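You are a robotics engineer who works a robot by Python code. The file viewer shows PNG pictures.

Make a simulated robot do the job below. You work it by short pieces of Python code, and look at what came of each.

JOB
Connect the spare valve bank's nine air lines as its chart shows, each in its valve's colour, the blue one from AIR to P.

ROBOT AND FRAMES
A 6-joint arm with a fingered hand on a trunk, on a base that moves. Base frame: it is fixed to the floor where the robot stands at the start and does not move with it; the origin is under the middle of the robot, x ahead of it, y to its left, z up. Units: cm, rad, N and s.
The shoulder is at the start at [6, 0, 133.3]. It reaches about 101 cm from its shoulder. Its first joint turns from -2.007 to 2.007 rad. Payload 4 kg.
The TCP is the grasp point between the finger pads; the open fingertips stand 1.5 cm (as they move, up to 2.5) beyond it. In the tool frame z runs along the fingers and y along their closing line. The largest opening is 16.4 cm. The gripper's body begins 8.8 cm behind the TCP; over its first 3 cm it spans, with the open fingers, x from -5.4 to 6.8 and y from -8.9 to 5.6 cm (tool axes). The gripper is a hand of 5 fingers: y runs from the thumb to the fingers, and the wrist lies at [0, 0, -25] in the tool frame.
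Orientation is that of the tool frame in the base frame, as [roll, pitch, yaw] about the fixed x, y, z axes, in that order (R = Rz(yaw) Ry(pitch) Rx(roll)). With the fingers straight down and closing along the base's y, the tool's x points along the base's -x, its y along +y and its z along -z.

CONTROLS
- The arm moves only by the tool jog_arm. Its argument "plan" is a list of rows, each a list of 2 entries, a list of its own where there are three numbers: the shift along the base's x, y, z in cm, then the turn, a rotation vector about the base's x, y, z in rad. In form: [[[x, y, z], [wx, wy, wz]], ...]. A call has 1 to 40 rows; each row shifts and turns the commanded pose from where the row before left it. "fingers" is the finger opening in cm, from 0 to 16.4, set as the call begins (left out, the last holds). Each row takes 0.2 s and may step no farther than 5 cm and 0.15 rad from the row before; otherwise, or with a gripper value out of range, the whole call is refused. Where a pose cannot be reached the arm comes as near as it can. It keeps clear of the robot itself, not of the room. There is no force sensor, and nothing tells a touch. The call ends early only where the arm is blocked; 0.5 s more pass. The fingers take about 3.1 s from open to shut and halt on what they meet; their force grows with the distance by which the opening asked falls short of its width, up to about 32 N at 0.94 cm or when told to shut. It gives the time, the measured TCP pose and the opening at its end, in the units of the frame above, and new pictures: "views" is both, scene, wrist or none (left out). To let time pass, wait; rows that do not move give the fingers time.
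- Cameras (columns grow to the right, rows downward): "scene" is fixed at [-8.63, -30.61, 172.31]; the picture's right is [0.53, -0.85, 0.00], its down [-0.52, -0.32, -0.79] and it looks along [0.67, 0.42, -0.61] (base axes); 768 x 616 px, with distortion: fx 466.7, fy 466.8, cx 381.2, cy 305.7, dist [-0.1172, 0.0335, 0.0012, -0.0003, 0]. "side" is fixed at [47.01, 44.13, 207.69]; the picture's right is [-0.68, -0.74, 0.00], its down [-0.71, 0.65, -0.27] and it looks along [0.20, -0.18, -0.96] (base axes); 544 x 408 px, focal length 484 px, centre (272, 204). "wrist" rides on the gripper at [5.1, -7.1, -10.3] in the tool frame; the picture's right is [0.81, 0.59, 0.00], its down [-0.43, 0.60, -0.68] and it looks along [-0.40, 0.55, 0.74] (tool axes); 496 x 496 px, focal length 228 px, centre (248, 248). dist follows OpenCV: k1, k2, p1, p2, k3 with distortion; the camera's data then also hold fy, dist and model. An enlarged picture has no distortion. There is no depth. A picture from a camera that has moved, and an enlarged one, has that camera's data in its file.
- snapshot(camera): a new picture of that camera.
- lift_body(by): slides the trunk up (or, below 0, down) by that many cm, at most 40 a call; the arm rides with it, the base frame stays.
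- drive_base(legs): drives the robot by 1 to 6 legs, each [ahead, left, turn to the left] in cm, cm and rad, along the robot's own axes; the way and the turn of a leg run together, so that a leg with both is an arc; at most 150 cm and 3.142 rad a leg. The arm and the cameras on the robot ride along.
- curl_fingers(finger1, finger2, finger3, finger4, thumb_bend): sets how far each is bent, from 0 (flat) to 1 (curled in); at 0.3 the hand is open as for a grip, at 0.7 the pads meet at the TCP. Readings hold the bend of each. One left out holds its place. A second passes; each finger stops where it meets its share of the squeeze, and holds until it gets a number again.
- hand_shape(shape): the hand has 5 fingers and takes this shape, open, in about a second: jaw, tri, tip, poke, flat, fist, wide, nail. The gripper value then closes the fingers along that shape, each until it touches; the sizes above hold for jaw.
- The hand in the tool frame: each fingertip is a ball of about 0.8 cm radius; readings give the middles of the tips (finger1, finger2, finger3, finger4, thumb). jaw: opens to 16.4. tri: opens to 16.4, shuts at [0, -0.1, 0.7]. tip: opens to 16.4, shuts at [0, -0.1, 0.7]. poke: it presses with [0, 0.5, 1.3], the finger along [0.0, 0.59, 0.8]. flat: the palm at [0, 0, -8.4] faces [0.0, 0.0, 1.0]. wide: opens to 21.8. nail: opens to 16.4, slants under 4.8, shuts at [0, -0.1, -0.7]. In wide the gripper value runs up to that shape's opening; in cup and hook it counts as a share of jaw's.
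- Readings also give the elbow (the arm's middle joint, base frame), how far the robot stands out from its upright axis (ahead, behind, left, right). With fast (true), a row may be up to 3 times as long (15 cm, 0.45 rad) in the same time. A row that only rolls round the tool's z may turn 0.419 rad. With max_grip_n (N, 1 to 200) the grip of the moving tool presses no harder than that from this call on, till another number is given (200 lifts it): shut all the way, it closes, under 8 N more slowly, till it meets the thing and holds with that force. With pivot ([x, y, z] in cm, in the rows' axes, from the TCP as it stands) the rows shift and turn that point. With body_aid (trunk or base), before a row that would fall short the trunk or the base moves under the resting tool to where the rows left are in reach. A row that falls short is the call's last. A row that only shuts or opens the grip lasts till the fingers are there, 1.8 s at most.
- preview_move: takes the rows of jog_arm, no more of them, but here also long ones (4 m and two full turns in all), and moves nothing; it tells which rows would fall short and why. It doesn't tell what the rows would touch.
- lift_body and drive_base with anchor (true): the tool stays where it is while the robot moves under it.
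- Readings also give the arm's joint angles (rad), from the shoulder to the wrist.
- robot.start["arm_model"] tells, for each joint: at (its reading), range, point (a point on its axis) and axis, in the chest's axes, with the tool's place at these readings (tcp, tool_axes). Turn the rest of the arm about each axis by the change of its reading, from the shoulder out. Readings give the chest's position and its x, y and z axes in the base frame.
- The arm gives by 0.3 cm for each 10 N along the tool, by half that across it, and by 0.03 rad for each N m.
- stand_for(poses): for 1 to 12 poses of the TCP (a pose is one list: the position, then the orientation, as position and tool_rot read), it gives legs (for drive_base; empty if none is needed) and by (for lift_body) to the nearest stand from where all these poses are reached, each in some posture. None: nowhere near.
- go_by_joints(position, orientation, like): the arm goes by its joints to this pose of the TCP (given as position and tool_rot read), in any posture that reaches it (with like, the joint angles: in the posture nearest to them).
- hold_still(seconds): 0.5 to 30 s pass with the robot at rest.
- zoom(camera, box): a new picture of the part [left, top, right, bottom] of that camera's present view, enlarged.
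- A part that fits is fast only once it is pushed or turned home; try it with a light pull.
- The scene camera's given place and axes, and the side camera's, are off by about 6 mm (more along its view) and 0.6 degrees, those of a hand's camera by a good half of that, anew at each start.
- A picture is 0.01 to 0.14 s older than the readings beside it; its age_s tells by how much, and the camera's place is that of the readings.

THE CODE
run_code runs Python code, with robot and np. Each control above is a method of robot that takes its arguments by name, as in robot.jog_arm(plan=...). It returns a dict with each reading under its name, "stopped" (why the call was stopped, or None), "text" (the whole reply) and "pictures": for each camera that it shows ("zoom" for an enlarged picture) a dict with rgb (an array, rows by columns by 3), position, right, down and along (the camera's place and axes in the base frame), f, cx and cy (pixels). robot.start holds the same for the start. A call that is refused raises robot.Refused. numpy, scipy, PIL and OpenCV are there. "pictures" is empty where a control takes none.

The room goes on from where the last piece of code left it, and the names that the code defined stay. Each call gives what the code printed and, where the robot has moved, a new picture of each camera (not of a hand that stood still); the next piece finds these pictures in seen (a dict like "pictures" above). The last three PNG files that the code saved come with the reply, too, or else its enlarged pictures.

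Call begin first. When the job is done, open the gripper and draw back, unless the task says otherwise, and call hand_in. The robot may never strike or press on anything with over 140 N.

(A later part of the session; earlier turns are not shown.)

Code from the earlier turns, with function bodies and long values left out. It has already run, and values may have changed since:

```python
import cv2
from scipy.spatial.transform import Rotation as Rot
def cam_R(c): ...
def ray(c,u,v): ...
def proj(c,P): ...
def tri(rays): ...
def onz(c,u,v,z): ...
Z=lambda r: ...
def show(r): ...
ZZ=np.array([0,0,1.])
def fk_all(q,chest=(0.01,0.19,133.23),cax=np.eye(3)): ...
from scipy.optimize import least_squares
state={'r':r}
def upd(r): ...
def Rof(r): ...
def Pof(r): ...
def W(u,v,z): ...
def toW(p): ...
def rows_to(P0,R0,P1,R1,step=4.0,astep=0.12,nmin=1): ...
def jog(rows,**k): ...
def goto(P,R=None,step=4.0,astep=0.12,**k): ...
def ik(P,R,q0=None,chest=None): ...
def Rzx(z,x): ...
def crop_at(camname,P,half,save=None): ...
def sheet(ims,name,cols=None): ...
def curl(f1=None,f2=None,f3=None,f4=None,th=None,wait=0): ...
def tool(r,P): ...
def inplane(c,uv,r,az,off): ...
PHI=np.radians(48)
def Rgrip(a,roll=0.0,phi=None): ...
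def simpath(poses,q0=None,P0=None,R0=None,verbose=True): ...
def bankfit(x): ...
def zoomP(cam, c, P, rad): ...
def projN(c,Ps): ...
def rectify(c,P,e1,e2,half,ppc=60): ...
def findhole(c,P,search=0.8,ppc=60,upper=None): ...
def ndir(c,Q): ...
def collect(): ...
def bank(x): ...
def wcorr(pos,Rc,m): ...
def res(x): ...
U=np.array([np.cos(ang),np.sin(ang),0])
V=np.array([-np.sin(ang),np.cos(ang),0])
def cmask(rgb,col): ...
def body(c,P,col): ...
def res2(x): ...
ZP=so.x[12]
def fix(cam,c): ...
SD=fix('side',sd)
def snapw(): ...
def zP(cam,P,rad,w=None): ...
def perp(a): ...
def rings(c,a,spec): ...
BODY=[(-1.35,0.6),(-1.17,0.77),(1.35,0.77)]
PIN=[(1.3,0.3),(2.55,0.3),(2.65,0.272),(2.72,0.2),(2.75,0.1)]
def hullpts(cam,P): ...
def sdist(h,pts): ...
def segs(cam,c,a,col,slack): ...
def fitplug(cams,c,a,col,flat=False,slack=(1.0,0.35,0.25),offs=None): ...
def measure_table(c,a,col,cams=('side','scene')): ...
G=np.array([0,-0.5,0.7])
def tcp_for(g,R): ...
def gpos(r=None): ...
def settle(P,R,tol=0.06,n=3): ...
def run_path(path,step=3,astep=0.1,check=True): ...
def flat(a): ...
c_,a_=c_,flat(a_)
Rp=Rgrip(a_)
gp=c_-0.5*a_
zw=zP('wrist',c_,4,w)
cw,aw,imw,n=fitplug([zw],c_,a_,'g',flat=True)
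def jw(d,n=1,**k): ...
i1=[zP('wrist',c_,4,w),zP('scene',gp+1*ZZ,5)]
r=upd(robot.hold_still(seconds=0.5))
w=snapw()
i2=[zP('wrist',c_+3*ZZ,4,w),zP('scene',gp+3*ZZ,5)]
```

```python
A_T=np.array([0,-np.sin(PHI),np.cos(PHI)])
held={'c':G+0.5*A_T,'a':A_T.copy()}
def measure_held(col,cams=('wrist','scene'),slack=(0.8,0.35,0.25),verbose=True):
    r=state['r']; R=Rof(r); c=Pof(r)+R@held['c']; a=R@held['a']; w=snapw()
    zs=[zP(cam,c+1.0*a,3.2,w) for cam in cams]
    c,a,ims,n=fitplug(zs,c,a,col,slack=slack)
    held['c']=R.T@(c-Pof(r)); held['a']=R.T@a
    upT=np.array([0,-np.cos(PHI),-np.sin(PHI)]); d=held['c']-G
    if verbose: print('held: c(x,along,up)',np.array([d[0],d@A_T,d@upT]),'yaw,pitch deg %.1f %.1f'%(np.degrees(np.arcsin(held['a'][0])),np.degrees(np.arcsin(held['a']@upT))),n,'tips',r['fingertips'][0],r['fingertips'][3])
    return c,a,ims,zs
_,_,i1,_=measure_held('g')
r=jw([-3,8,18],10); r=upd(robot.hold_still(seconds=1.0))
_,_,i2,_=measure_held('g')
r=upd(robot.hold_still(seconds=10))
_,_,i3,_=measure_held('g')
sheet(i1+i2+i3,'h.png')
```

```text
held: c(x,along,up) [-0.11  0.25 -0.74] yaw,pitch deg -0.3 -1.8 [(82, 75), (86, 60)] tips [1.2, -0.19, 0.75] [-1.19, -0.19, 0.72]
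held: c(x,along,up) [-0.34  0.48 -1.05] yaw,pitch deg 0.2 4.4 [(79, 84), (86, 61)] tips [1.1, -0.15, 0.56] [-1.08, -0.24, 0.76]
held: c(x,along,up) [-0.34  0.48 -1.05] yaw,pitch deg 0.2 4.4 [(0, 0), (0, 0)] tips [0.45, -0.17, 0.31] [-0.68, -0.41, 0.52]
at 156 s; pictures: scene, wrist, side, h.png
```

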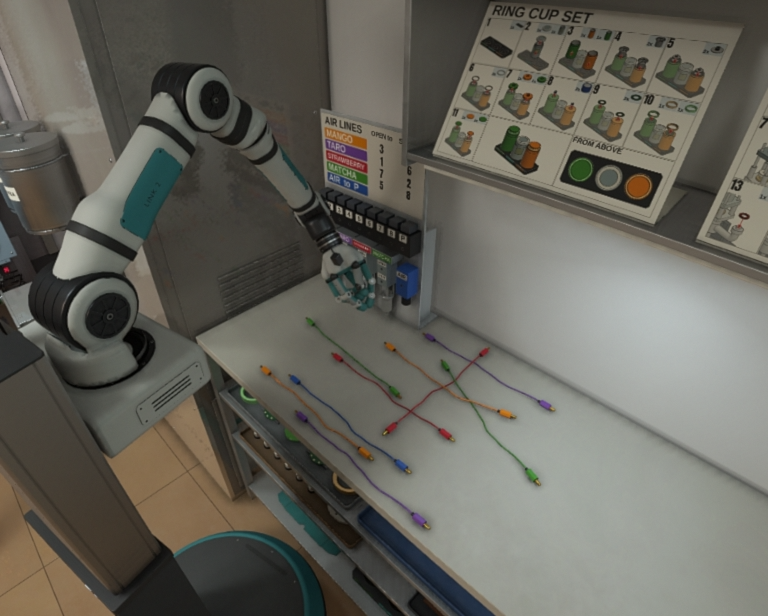

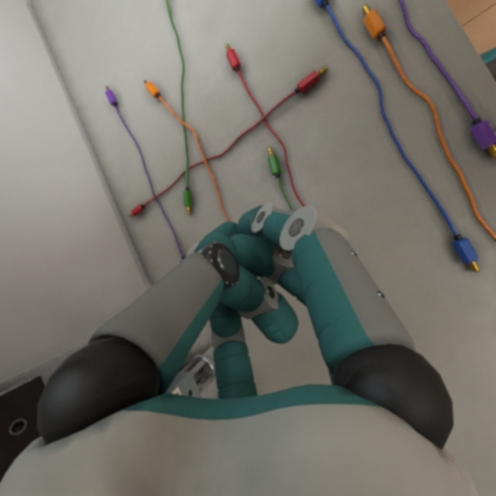

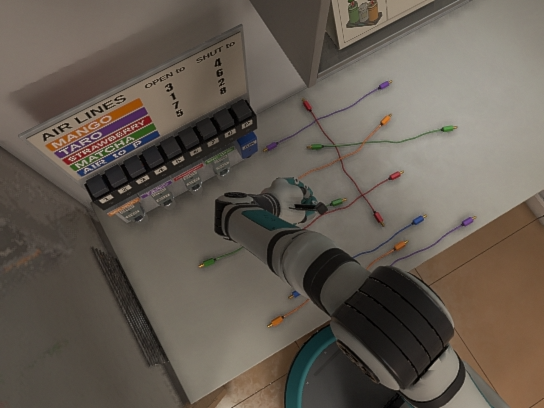

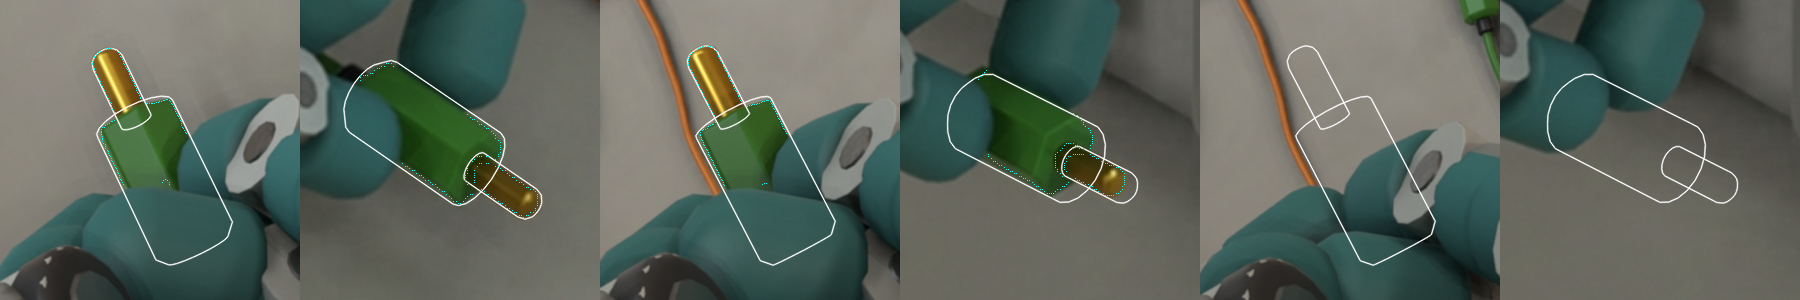

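```python
r=curl(f1=0.62,f4=0.62,wait=1); show(r)
c0=onz(SD,338,202,ZP)
c_,a_,ims=measure_table(c0,-V,'g')
a_=flat(a_); Rp=Rgrip(a_); gp=c_-0.4*a_; gp[2]=ZP
r=run_path([(tcp_for(gp+3*ZZ,Rp),Rp)]); r=settle(tcp_for(gp+3*ZZ,Rp),Rp); print(toW(gpos()-gp))
r=jw([0,0,-2.3],4); r=upd(robot.hold_still(seconds=0.5)); e=toW(gpos()-gp); print(e)
r=jw([-e[0],-e[1],-0.2],1); r=upd(robot.hold_still(seconds=0.5)); print(toW(gpos()-gp))
for i in range(6):
    r=jw([0,0,-0.15]); r=upd(robot.hold_still(seconds=0.5)); print(i,toW(gpos()-gp),r['tool_rot'],r['fingertips'],r['stopped'])
w=snapw(); sheet([zP('wrist',c_,4,w),zP('scene',gp+1*ZZ,5)],'h.png')
```

```text
t 158.3 pos [63.28, 18.61, 107.19] rot [-2.408, -0.001, 2.936] w 5.01 stop None
  bend [0.62, 0.85, 0.88, 0.62, 1.0] tips [[2.33, -0.71, 0.69], [0.1, -0.86, -2.32], [-0.34, -1.74, -2.83], [-2.4, -0.76, 0.59], [0.0, 2.84, -4.17]]
  q [-0.03, 0.757, 0.0, 1.754, -0.857, 1.033, -0.728]
plug [57.78 21.15 85.74] [-0.18 -0.98 -0.01] [(159, 57), (154, 58)]
[-0.06  0.01  2.97]
[-0.08 -0.05  0.61]
[ 0.06 -0.03  0.41]
0 [0.01 0.08 0.21] [-2.406, -0.002, 2.743] [[2.33, -0.71, 0.69], [0.1, -0.86, -2.32], [-0.34, -1.74, -2.83], [-2.4, -0.76, 0.59], [0.04, 2.87, -4.25]] None
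1 [0.16 0.01 0.08] [-2.406, -0.003, 2.742] [[2.33, -0.71, 0.69], [0.1, -0.86, -2.32], [-0.34, -1.74, -2.83], [-2.4, -0.76, 0.59], [-0.06, 2.92, -4.23]] None
2 [0.01 0.05 0.07] [-2.406, -0.003, 2.742] [[2.32, -0.88, 0.57], [0.1, -0.86, -2.32], [-0.34, -1.74, -2.83], [-2.4, -0.76, 0.59], [-0.06, 2.95, -4.37]] None
3 [0.01 0.03 0.03] [-2.404, 0.001, 2.745] [[2.37, -0.69, 0.74], [0.1, -0.86, -2.32], [-0.34, -1.74, -2.83], [-2.35, -0.65, 0.67], [-0.06, 2.95, -4.37]] None
4 [ 0.19  0.05 -0.1 ] [-2.401, -0.001, 2.742] [[2.35, -0.78, 0.58], [0.1, -0.86, -2.32], [-0.34, -1.74, -2.83], [-2.22, -0.82, 0.62], [0.05, 2.92, -4.26]] None
5 [ 0.18  0.07 -0.17] [-2.402, 0.003, 2.744] [[2.29, -0.85, 0.64], [0.1, -0.86, -2.32], [-0.34, -1.74, -2.83], [-2.32, -0.95, 0.66], [0.05, 2.92, -4.26]] None
at 175 s; pictures: scene, wrist, side, h.png
```

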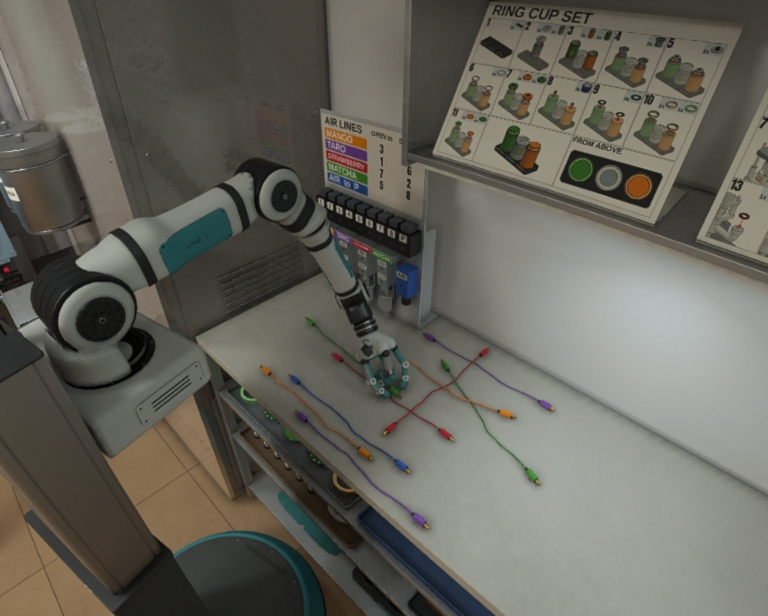

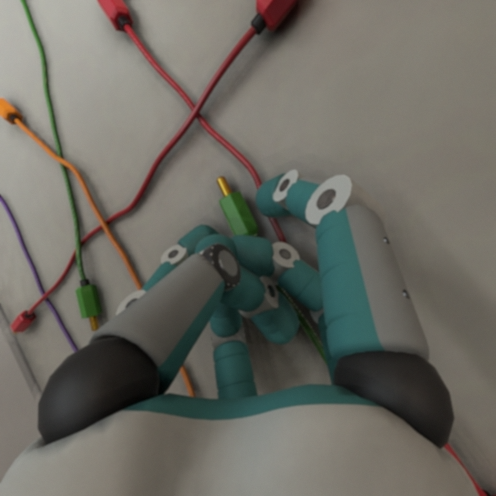

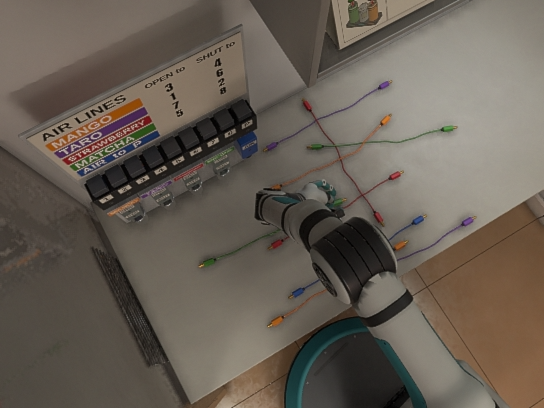

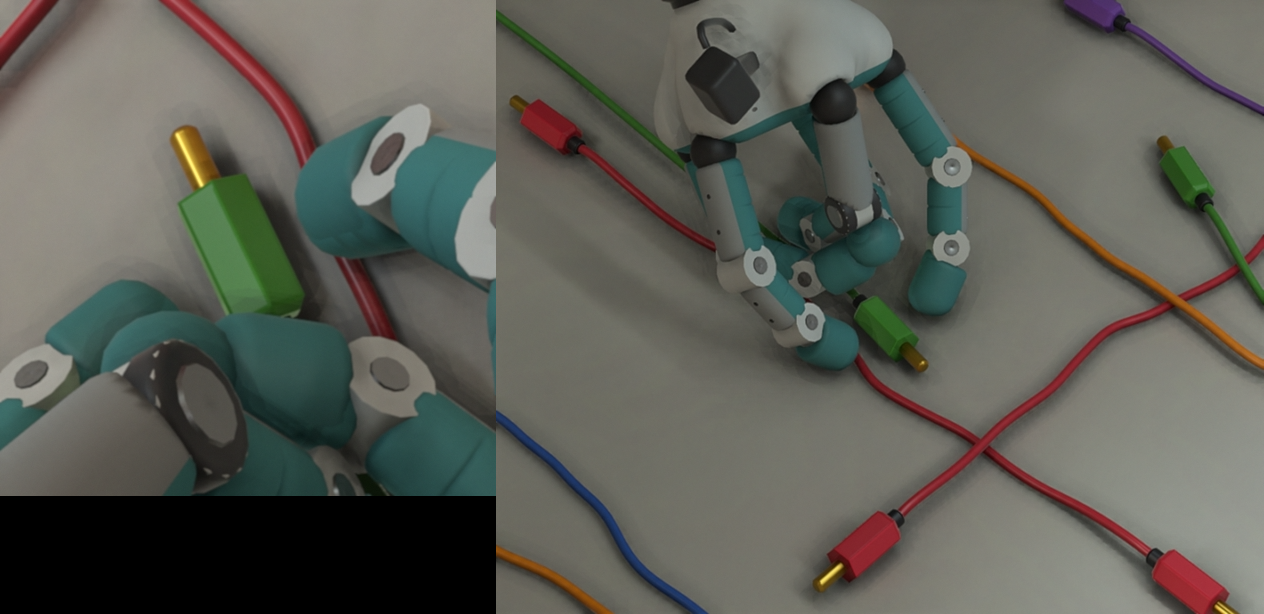

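```python
r=jw([-0.1,0,0.1]); 
r=curl(f1=0.66,f4=0.66,wait=0.5); print(toW(gpos()-gp),r['fingertips'])
r=curl(f1=0.72,f4=0.72,wait=1.0); print(toW(gpos()-gp),r['fingertips'])
held={'c':G+0.4*A_T,'a':A_T.copy()}
_,_,i0,_=measure_held('g')
r=jw([0.5,0,1.8],4); r=upd(robot.hold_still(seconds=0.5))
_,_,i1,_=measure_held('g')
r=upd(robot.hold_still(seconds=10))
_,_,i2,_=measure_held('g')
sheet(i0+i1+i2,'h.png')
```

```text
[0.01 0.05 0.17] [[2.02, -0.55, 0.64], [0.1, -0.86, -2.32], [-0.34, -1.81, -2.78], [-2.07, -0.5, 0.61], [0.05, 2.92, -4.26]]
[-0.03  0.03  0.44] [[1.14, -0.37, 0.98], [0.1, -0.86, -2.32], [-0.34, -1.81, -2.78], [-1.3, -0.38, 0.92], [0.05, 2.92, -4.26]]
held: c(x,along,up) [-0.15  0.32 -0.6 ] yaw,pitch deg -4.9 -2.2 [(77, 71), (90, 57)] tips [1.14, -0.37, 0.98] [-1.3, -0.38, 0.92]
held: c(x,along,up) [-0.33 -0.58 -1.65] yaw,pitch deg 0.6 -1.6 [(82, 78), (94, 59)] tips [1.12, 0.94, 0.84] [-1.4, 0.75, 0.81]
held: c(x,along,up) [-0.34 -0.58 -1.66] yaw,pitch deg 0.8 -1.0 [(87, 83), (90, 52)] tips [1.12, 0.94, 0.84] [-1.4, 0.75, 0.81]
at 191 s; pictures: scene, wrist, side, h.png
```

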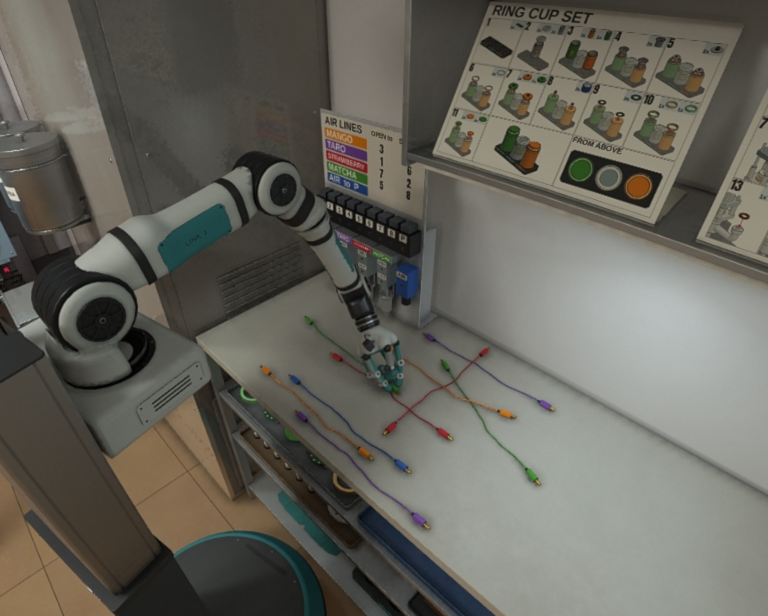

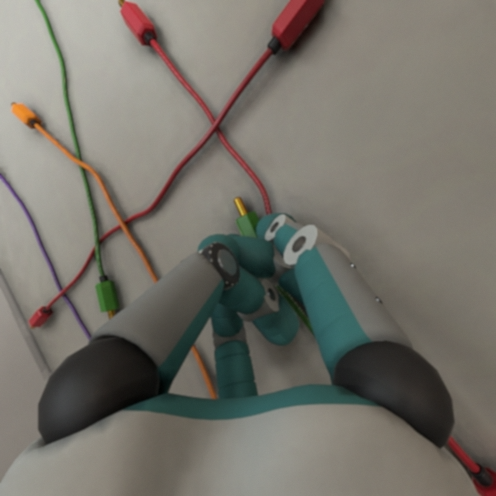

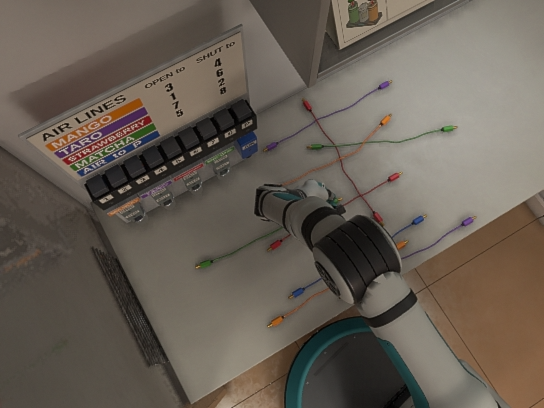

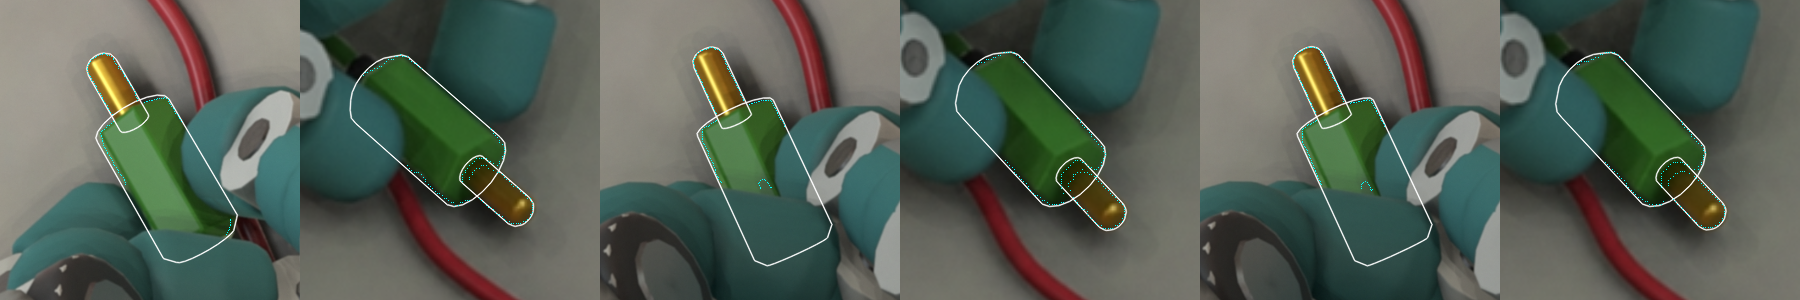

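```python
def tips(r=None):
    r=r or state['r']; return 'bend %s f1 %s f4 %s'%(r['bend'],r['fingertips'][0],r['fingertips'][3])
print(tips(),toW(gpos()-gp))
r=jw([1.0,0,1.5],4); r=upd(robot.hold_still(seconds=1)); print(tips(),toW(gpos()-gp))
c,a,i1,_=measure_held('g'); print(toW(c))
r=curl(f1=0.70,f4=0.70,wait=1.0); print(tips())
c,a,i2,_=measure_held('g'); print(toW(c))
sheet([zP('scene',c+3*ZZ,7),zP('wrist',c,7,snapw())],'h.png')
```

```text
bend [0.69, 0.85, 0.89, 0.67, 1.0] f1 [1.12, 0.94, 0.84] f4 [-1.4, 0.75, 0.81] [0.34 0.08 1.47]
bend [0.69, 0.84, 0.89, 0.68, 1.0] f1 [1.03, 1.25, 0.78] f4 [-1.32, 0.72, 0.9] [ 1.53 -0.14  2.86]
held: c(x,along,up) [-0.83 -0.24 -2.49] yaw,pitch deg 21.7 5.2 [(66, 24), (43, 0)] tips [1.03, 1.25, 0.78] [-1.32, 0.72, 0.9]
[60.24 21.49 86.16]
bend [0.7, 0.84, 0.89, 0.69, 1.0] f1 [0.66, -0.32, 0.61] f4 [-0.93, -0.27, 0.66]
held: c(x,along,up) [ 0.7  -0.38 -2.75] yaw,pitch deg -11.4 -15.1 [(0, 49), (123, 57)] tips [0.66, -0.32, 0.61] [-0.93, -0.27, 0.66]
[58.76 21.9  85.89]
at 195 s; pictures: scene, wrist, side, h.png
```

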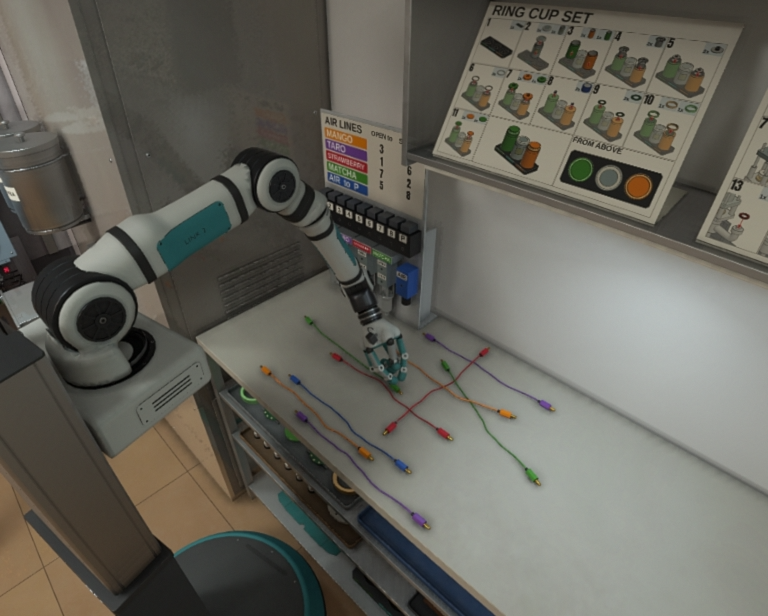

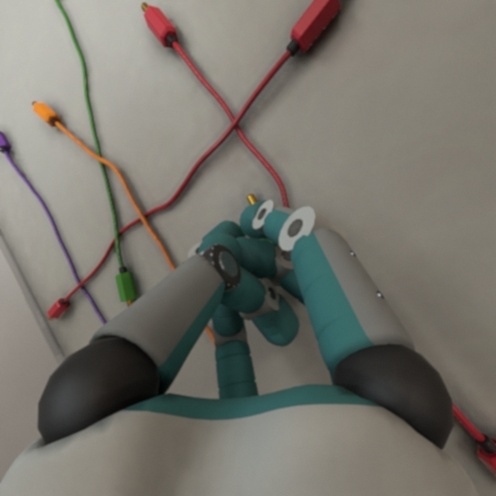

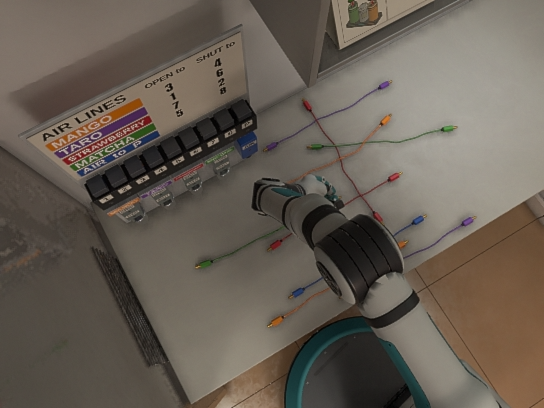

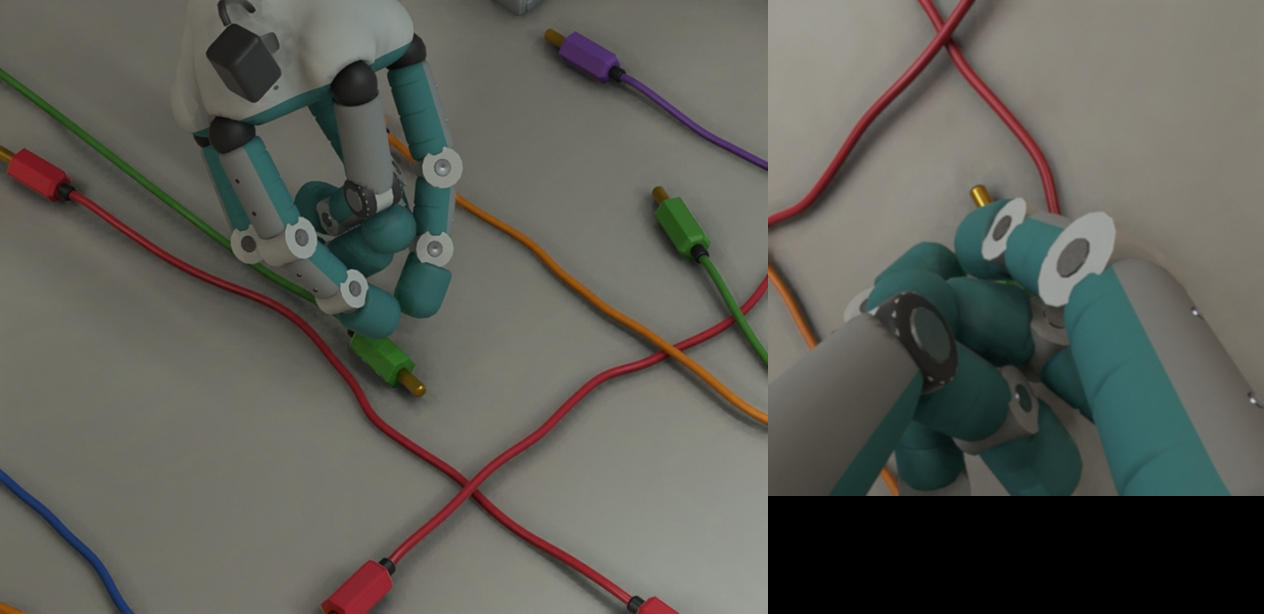

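```python
r=curl(f1=0.65,f4=0.65,wait=0.5)
r=jw([0,0,3],2,max_grip_n=8); r=upd(robot.hold_still(seconds=1)); show(r)
def ballz(r=None):
    r=r or state['r']; return np.array([(Pof(r)+Rof(r)@np.array(t))[2]-85.0 for t in r['fingertips']])
Rt=Rgrip(-V,0,np.radians(55)); gt=W(50,24,86.3)
r=run_path([(tcp_for(gt+5*ZZ,Rt),Rt),(tcp_for(gt,Rt),Rt)]); r=settle(tcp_for(gt,Rt),Rt)
print(toW(gpos()),ballz())
for i in range(8):
    r=jw([0,0,-0.15]); r=upd(robot.hold_still(seconds=0.5)); print(i,toW(gpos()),ballz(),tips(),r['stopped'])
sheet([zP('scene',gt+1*ZZ,5)],'h.png')
r=jw([0,0,4],4)
```

```text
t 198.2 pos [62.88, 9.28, 91.96] rot [-2.407, -0.002, 2.742] w 4.76 stop None
  bend [0.65, 0.84, 0.88, 0.65, 1.0] tips [[1.7, -0.61, 0.61], [-0.06, -0.4, -2.11], [-0.35, -1.76, -2.71], [-1.75, -0.54, 0.7], [0.0, 2.86, -4.29]]
  q [0.15, 1.161, 0.0, 1.464, -0.906, 0.97, -0.62]
[49.95 24.01 86.26] [1.4  3.49 4.72 1.28 3.22]
0 [49.99 23.99 86.25] [1.39 3.48 4.71 1.27 3.48] bend [0.65, 0.83, 0.88, 0.65, 1.0] f1 [1.7, -0.61, 0.61] f4 [-1.75, -0.54, 0.7] None
1 [50.   23.91 86.16] [1.3  3.39 4.62 1.18 3.29] bend [0.65, 0.83, 0.88, 0.65, 1.0] f1 [1.7, -0.61, 0.61] f4 [-1.75, -0.54, 0.7] None
2 [49.99 24.02 85.9 ] [0.94 3.13 4.36 0.97 3.17] bend [0.65, 0.83, 0.88, 0.65, 1.0] f1 [1.64, -0.58, 0.71] f4 [-1.78, -0.6, 0.68] None
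3 [50.08 24.1  85.88] [1.   3.11 4.34 0.95 2.98] bend [0.65, 0.83, 0.88, 0.65, 1.0] f1 [1.59, -0.69, 0.69] f4 [-1.7, -0.67, 0.74] None
4 [50.11 24.13 85.84] [0.96 3.07 4.3  1.02 2.8 ] bend [0.65, 0.83, 0.88, 0.65, 1.0] f1 [1.59, -0.69, 0.69] f4 [-1.72, -0.61, 0.57] None
5 [50.1  24.06 85.82] [1.01 3.05 4.28 1.04 2.86] bend [0.66, 0.83, 0.88, 0.65, 1.0] f1 [1.53, -0.82, 0.69] f4 [-1.71, -0.74, 0.61] None
6 [50.1  24.12 85.84] [1.03 3.07 4.3  1.03 2.94] bend [0.66, 0.83, 0.88, 0.66, 1.0] f1 [1.53, -0.82, 0.69] f4 [-1.65, -0.64, 0.59] None
7 [50.13 24.14 85.81] [1.04 3.04 4.27 1.   2.91] bend [0.66, 0.83, 0.88, 0.66, 1.0] f1 [1.52, -0.91, 0.7] f4 [-1.65, -0.64, 0.59] None
at 214 s; pictures: scene, wrist, side, h.png
```

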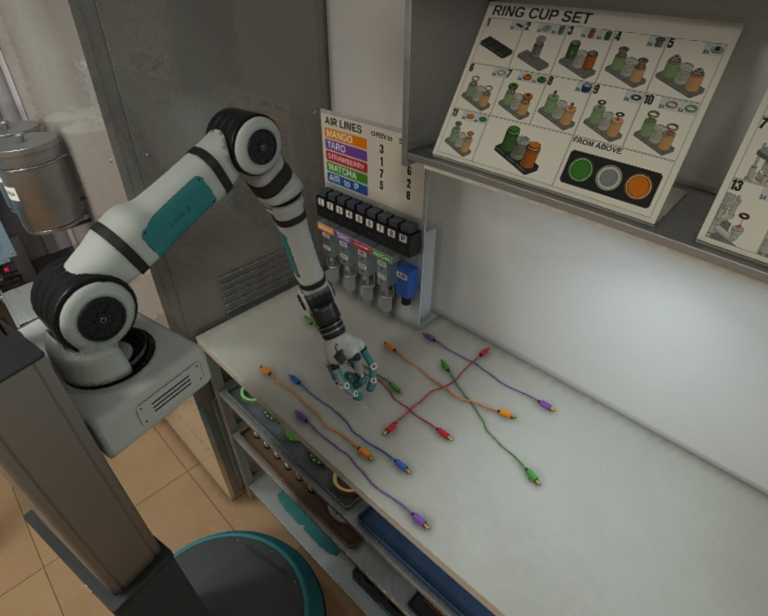

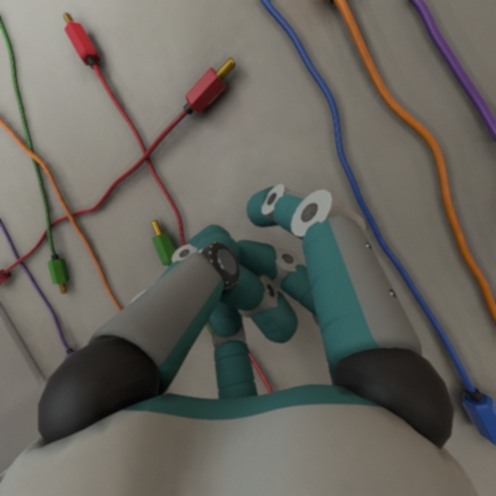

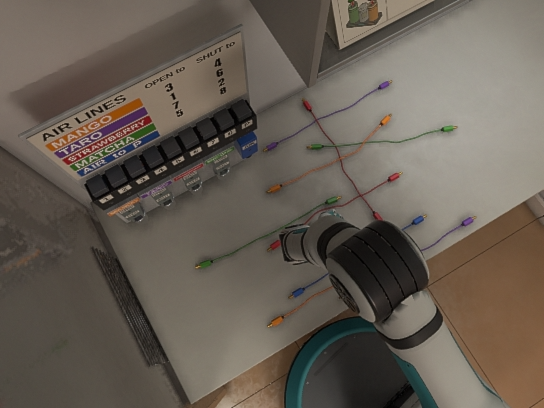

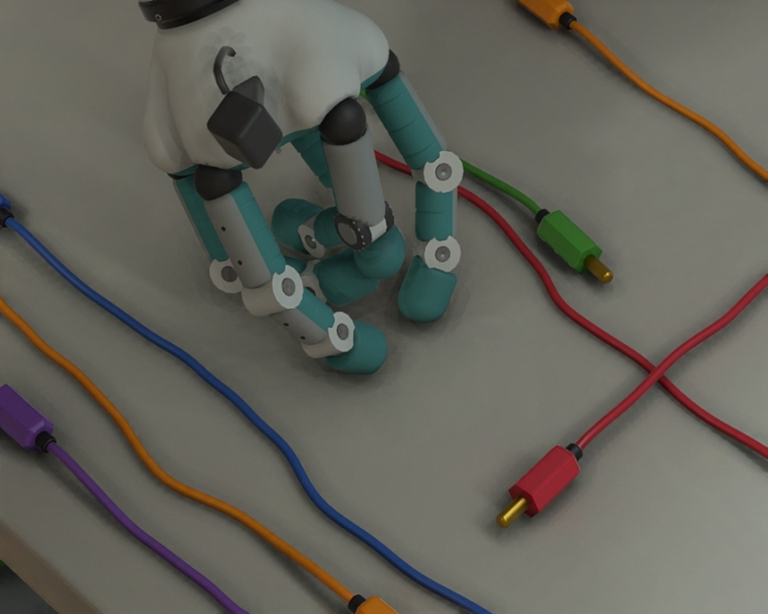

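```python
PHI=np.radians(55); A_T=np.array([0,-np.sin(PHI),np.cos(PHI)])
r=curl(f1=0.63,f4=0.63,wait=0.5)
c_,a_,ims=measure_table(onz(SD,334,201,ZP),-V-0.2*U,'g')
a_=flat(a_); Rp=Rgrip(a_); gp=c_-0.4*a_; gp[2]=85.9
r=run_path([(tcp_for(gp+3*ZZ,Rp),Rp)]); r=settle(tcp_for(gp+3*ZZ,Rp),Rp); print(toW(gpos()-gp))
r=jw([0,0,-2.3],4,max_grip_n=5); r=upd(robot.hold_still(seconds=0.5)); e=toW(gpos()-gp); print(e)
r=jw([-e[0],-e[1],-e[2]],2); r=upd(robot.hold_still(seconds=0.5)); print(toW(gpos()-gp),ballz())
r=curl(f1=0.70,f4=0.70,wait=1.0); print(toW(gpos()-gp),ballz(),tips())
held={'c':G+0.4*A_T,'a':A_T.copy()}
_,_,i0,_=measure_held('g')
r=jw([0.3,0,1.5],4); r=upd(robot.hold_still(seconds=0.5))
c,_,i1,_=measure_held('g'); print(toW(c))
r=upd(robot.hold_still(seconds=10))
c,_,i2,_=measure_held('g'); print(toW(c))
sheet(i0+i1+i2,'h.png')
```

```text
plug [58.86 22.04 85.74] [-0.14 -0.99 -0.01] [(162, 58), (153, 54)]
[-0.06 -0.01  2.9 ]
[ 0.01 -0.01  0.7 ]
[-0.04 -0.05  0.14] [1.1  3.1  4.47 1.2  3.12]
[-0.03  0.06  0.08] [0.9  3.03 4.4  1.04 3.09] bend [0.65, 0.83, 0.88, 0.65, 1.0] f1 [1.68, -0.52, 0.8] f4 [-1.56, -0.51, 0.63]
held: c(x,along,up) [-0.21  0.38 -0.43] yaw,pitch deg -1.4 -2.5 [(138, 82), (111, 55)] tips [1.68, -0.52, 0.8] [-1.56, -0.51, 0.63]
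held: c(x,along,up) [ 0.03  0.31 -1.75] yaw,pitch deg -0.9 -1.7 [(149, 78), (118, 60)] tips [1.64, -0.44, 0.82] [-1.76, -0.5, 0.6]
[58.98 22.07 85.61]
held: c(x,along,up) [ 0.03  0.32 -1.74] yaw,pitch deg -0.8 -1.5 [(161, 85), (118, 54)] tips [1.64, -0.44, 0.82] [-1.76, -0.5, 0.6]
[58.97 22.06 85.62]
at 239 s; pictures: scene, wrist, side, h.png
```

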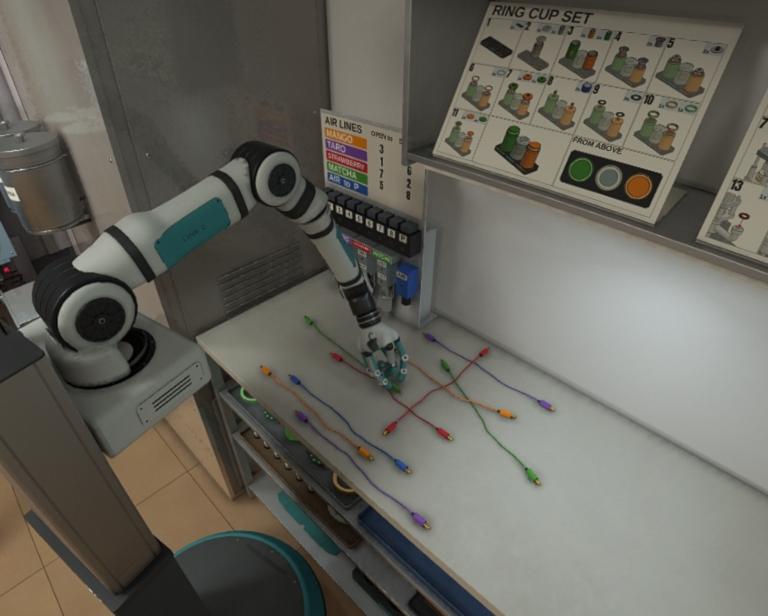

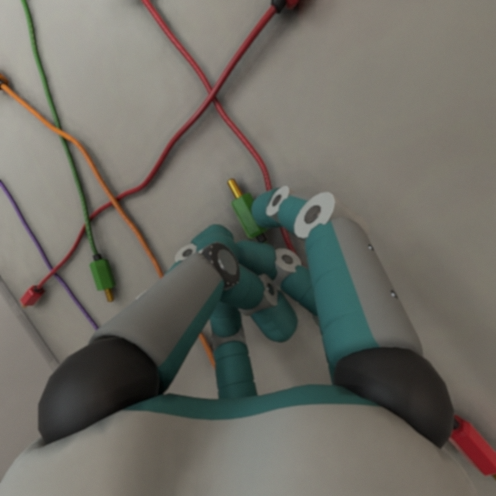

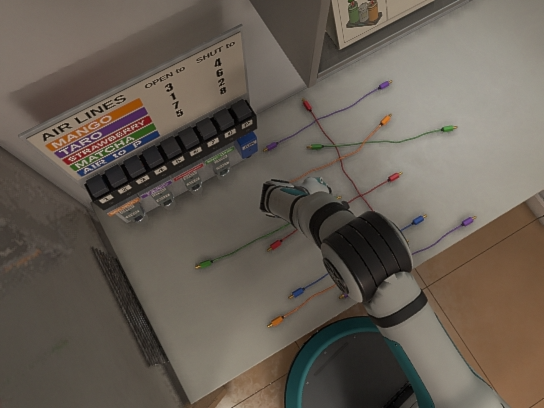

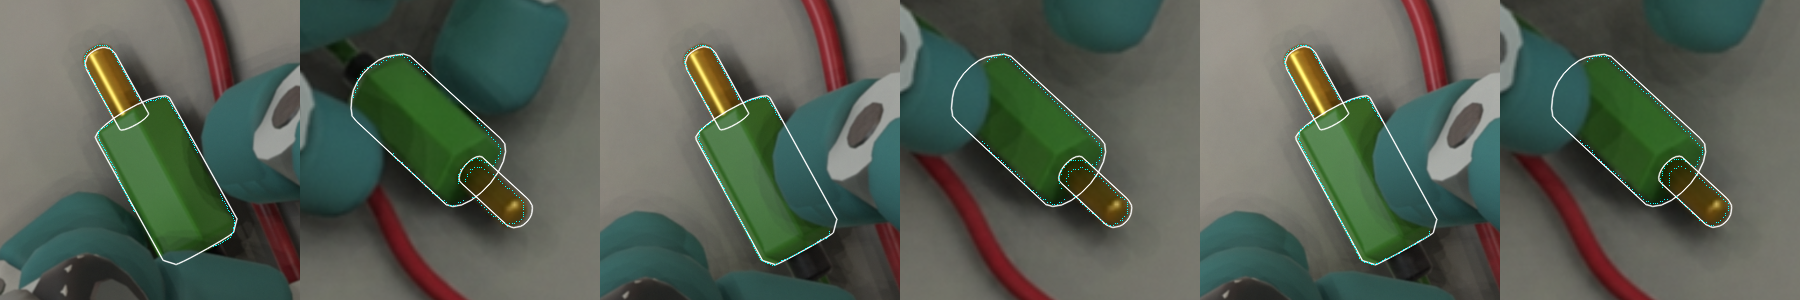

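```python
def fitplug(cams,c,a,col,flat=False,slack=(1.0,0.35,0.25),free=None):
    # free: index of cameras that get a free image shift (pose reading noise)
    c=np.array(c,float);a=np.array(a,float)/np.linalg.norm(a); nc=len(cams); offs=np.zeros((nc,2))
    for sl in slack:
        S_=[segs(cam,c,a,col,sl+ (0.1 if nc>1 else 0)) for cam in cams]; e1,e2=perp(a)
        def un(x):
            aa=a+e1*x[3]+e2*x[4]; return c+x[:3],aa/np.linalg.norm(aa)
        def f(x):
            cc,aa=un(x); o=[]; B_=rings(cc,aa,BODY);P_=rings(cc,aa,PIN)
            for j,(cam,((pb,pp),ppc)) in enumerate(zip(cams,S_)):
                sh=x[5+2*nc+2*j:7+2*nc+2*j]*ppc
                if len(pb): o.append((sdist(hullpts(cam,B_)+sh,pb)/ppc-x[5+2*j])*0.6)
                if len(pp): o.append(sdist(hullpts(cam,P_)+sh,pp)/ppc-x[6+2*j])
            o.append(np.repeat(x[5:5+2*nc]*0.5,10)); o.append(x[:5]*0.02); o.append(np.repeat(x[5+2*nc:]*0.1,10))
            if flat: o.append(np.repeat([(cc[2]-85.72)*0.2,aa[2]*0.5],10))
            return np.concatenate(o)
        so=least_squares(f,np.zeros(5+4*nc),loss='cauchy',f_scale=0.12 if sl>0.5 else 0.03,x_scale=0.1,max_nfev=30)
        c,a=un(so.x); offs=so.x[5+2*nc:].reshape(-1,2)
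    ims=[]
    for cam,((pb,pp),ppc),sh in zip(cams,S_,offs):
        p=projN(cam,c+0.7*a); sc_=55/ppc; M=np.array([[sc_,0,150-sc_*p[0]],[0,sc_,150-sc_*p[1]]])
        im=cv2.warpAffine(cam['rgb'],M+[[0,0,.5*sc_-.5],[0,0,.5*sc_-.5]],(300,300),flags=cv2.INTER_LINEAR)
        for spec in (BODY,PIN):
            h=(hullpts(cam,rings(c,a,spec))+sh*ppc)*sc_+M[:,2]-.5; cv2.polylines(im,[np.round(h*16).astype(np.int32)],True,(255,255,255),1,cv2.LINE_AA,4)
        for q in np.concatenate([pb,pp]):
            x,y=(q*sc_+M[:,2]).astype(int)
            if 0<=x<300 and 0<=y<300: im[y,x]=(0,255,255)
        ims.append(im)
    state['offs']=offs
    return c,a,ims,[(len(s_[0][0]),len(s_[0][1])) for s_ in S_]
r=jw([0,0,0],1,max_grip_n=200)
r=curl(f1=0.63,f2=0.83,f3=0.88,f4=0.63,th=0.98,wait=0.5); show(r)
gp[2]=85.92; e=toW(gpos()-gp); r=jw([-e[0],-e[1],-e[2]],4); r=upd(robot.hold_still(seconds=0.5)); print(toW(gpos()-gp),ballz())
r=curl(f1=0.675,f4=0.675,wait=1.0); print(toW(gpos()-gp),ballz(),tips())
held={'c':G+0.4*A_T-0.4*np.array([0,-np.cos(PHI),-np.sin(PHI)]),'a':A_T.copy()}
_,_,i0,_=measure_held('g')
r=jw([0.3,0,1.5],4); r=upd(robot.hold_still(seconds=0.5))
c,_,i1,_=measure_held('g'); print(toW(c))
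r=upd(robot.hold_still(seconds=10))
c,_,i2,_=measure_held('g'); print(toW(c))
sheet(i0+i1+i2,'h.png')
```

```text
t 241.6 pos [62.74, 10.03, 87.65] rot [-2.53, 0.003, 2.787] w 4.58 stop None
  bend [0.63, 0.79, 0.87, 0.63, 1.0] tips [[2.09, -0.72, 0.73], [-0.31, -0.57, -0.78], [0.39, -1.69, -2.25], [-2.16, -0.68, 0.56], [0.05, 2.88, -3.7]]
  q [0.173, 1.194, 0.0, 1.485, -0.897, 0.812, -0.642]
[ 0.01 -0.04  0.02] [1.03 2.19 4.03 1.16 2.72]
[0.12 0.11 0.15] [1.04 2.32 4.13 1.   2.93] bend [0.67, 0.79, 0.87, 0.65, 1.0] f1 [1.01, -0.59, 0.79] f4 [-1.5, -0.46, 0.76]
held: c(x,along,up) [ 0.07  0.47 -0.37] yaw,pitch deg 0.1 -0.2 [(86, 85), (71, 57)] tips [1.01, -0.59, 0.79] [-1.5, -0.46, 0.76]
held: c(x,along,up) [ 0.09  0.22 -2.33] yaw,pitch deg 2.5 2.2 [(60, 87), (97, 55)] tips [1.27, -0.36, 0.64] [-1.45, -0.35, 0.74]
[59.18 22.2  85.19]
held: c(x,along,up) [ 0.28  0.16 -1.93] yaw,pitch deg 0.7 -0.9 [(66, 98), (96, 55)] tips [1.27, -0.36, 0.64] [-1.45, -0.35, 0.74]
[59.   22.29 85.59]
at 259 s; pictures: scene, wrist, side, h.png
```

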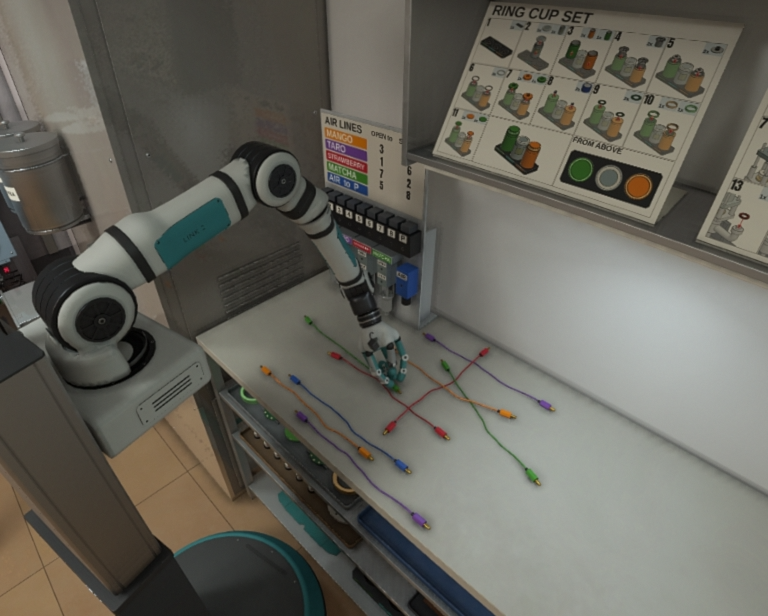

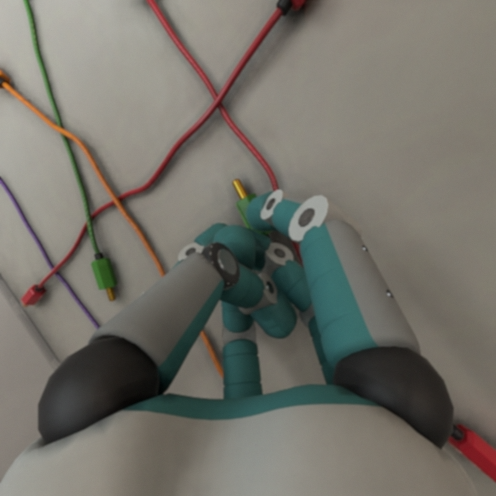

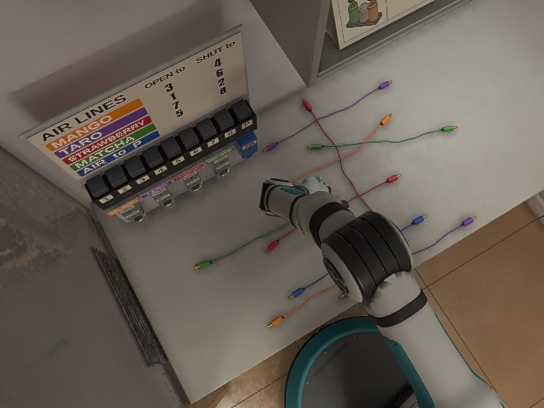

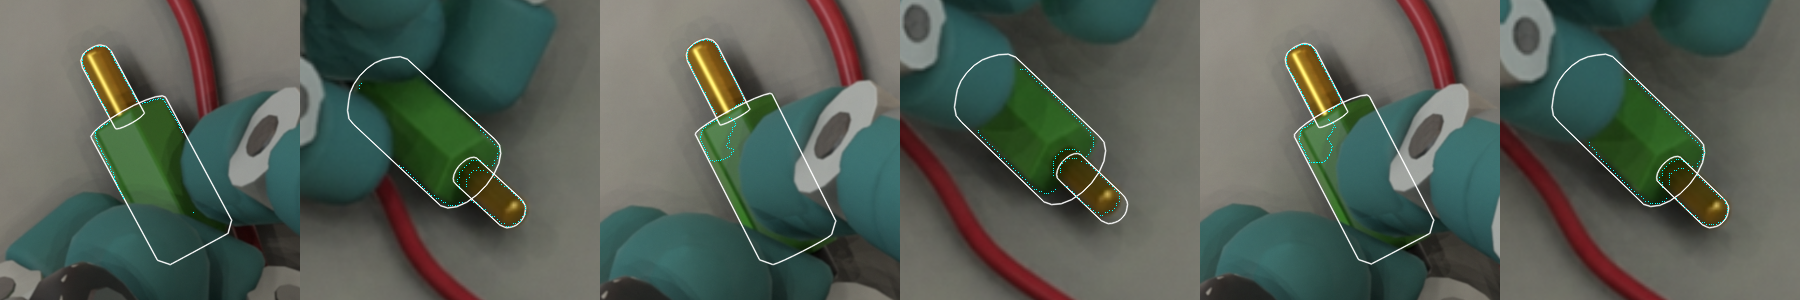

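```python
r=jw([0,0,12],4)
r=curl(f1=0.5,f2=0.45,f3=0.45,f4=0.5,wait=1.5); r=curl(th=0.3,wait=2)
r=curl(f1=0.3,f2=0.64,f3=0.64,f4=0.64,th=0.3,wait=1.5); show(r)
def overlay_tips(z,r,rad=0.8):
    im=z['rgb'].copy()
    for t in r['fingertips']:
        P=Pof(r)+Rof(r)@np.array(t); p=projN(z,P)-.5; rr=rad*z['f']/((P-z['position'])@z['along'])
        cv2.circle(im,(int(p[0]*16),int(p[1]*16)),int(rr*16),(255,255,0),1,cv2.LINE_AA,4); cv2.circle(im,(int(p[0]),int(p[1])),2,(255,0,0),-1)
    return im
w=snapw(); c=Pof(r)
ims=[overlay_tips(zP('wrist',c,3.5,w),r),overlay_tips(zP('scene',c,4,w),r)]
r=upd(robot.hand_shape(shape='nail')); r=jw([0,0,0],2,fingers=2.4); r=upd(robot.hold_still(seconds=3)); show(r)
w=snapw()
ims+=[overlay_tips(zP('wrist',c,3.5,w),r),overlay_tips(zP('scene',c,4,w),r)]
sheet(ims,'h.png',2)
```

```text
t 269.0 pos [63.09, 10.02, 99.67] rot [-2.529, 0.004, 2.787] w 9.23 stop None
  bend [0.3, 0.64, 0.64, 0.64, 0.31] tips [[8.48, -2.78, 0.67], [1.23, 1.68, 0.69], [-1.18, 1.58, 0.71], [-1.88, -0.73, 0.66], [0.0, -9.3, 0.56]]
  q [0.173, 0.916, 0.0, 1.637, -0.813, 0.894, -0.768]
t 276.3 pos [63.09, 10.02, 99.67] rot [-2.529, 0.004, 2.787] w 2.4 stop None
  bend [0.0, 0.7, 0.7, 0.0, 0.58] tips [[11.32, -3.78, -1.09], [1.19, 1.61, -0.76], [-1.22, 1.6, -0.71], [-11.32, -3.66, -1.05], [0.03, -2.04, -0.75]]
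  q [0.173, 0.916, 0.0, 1.637, -0.813, 0.894, -0.768]
at 276 s; pictures: scene, wrist, side, h.png
```

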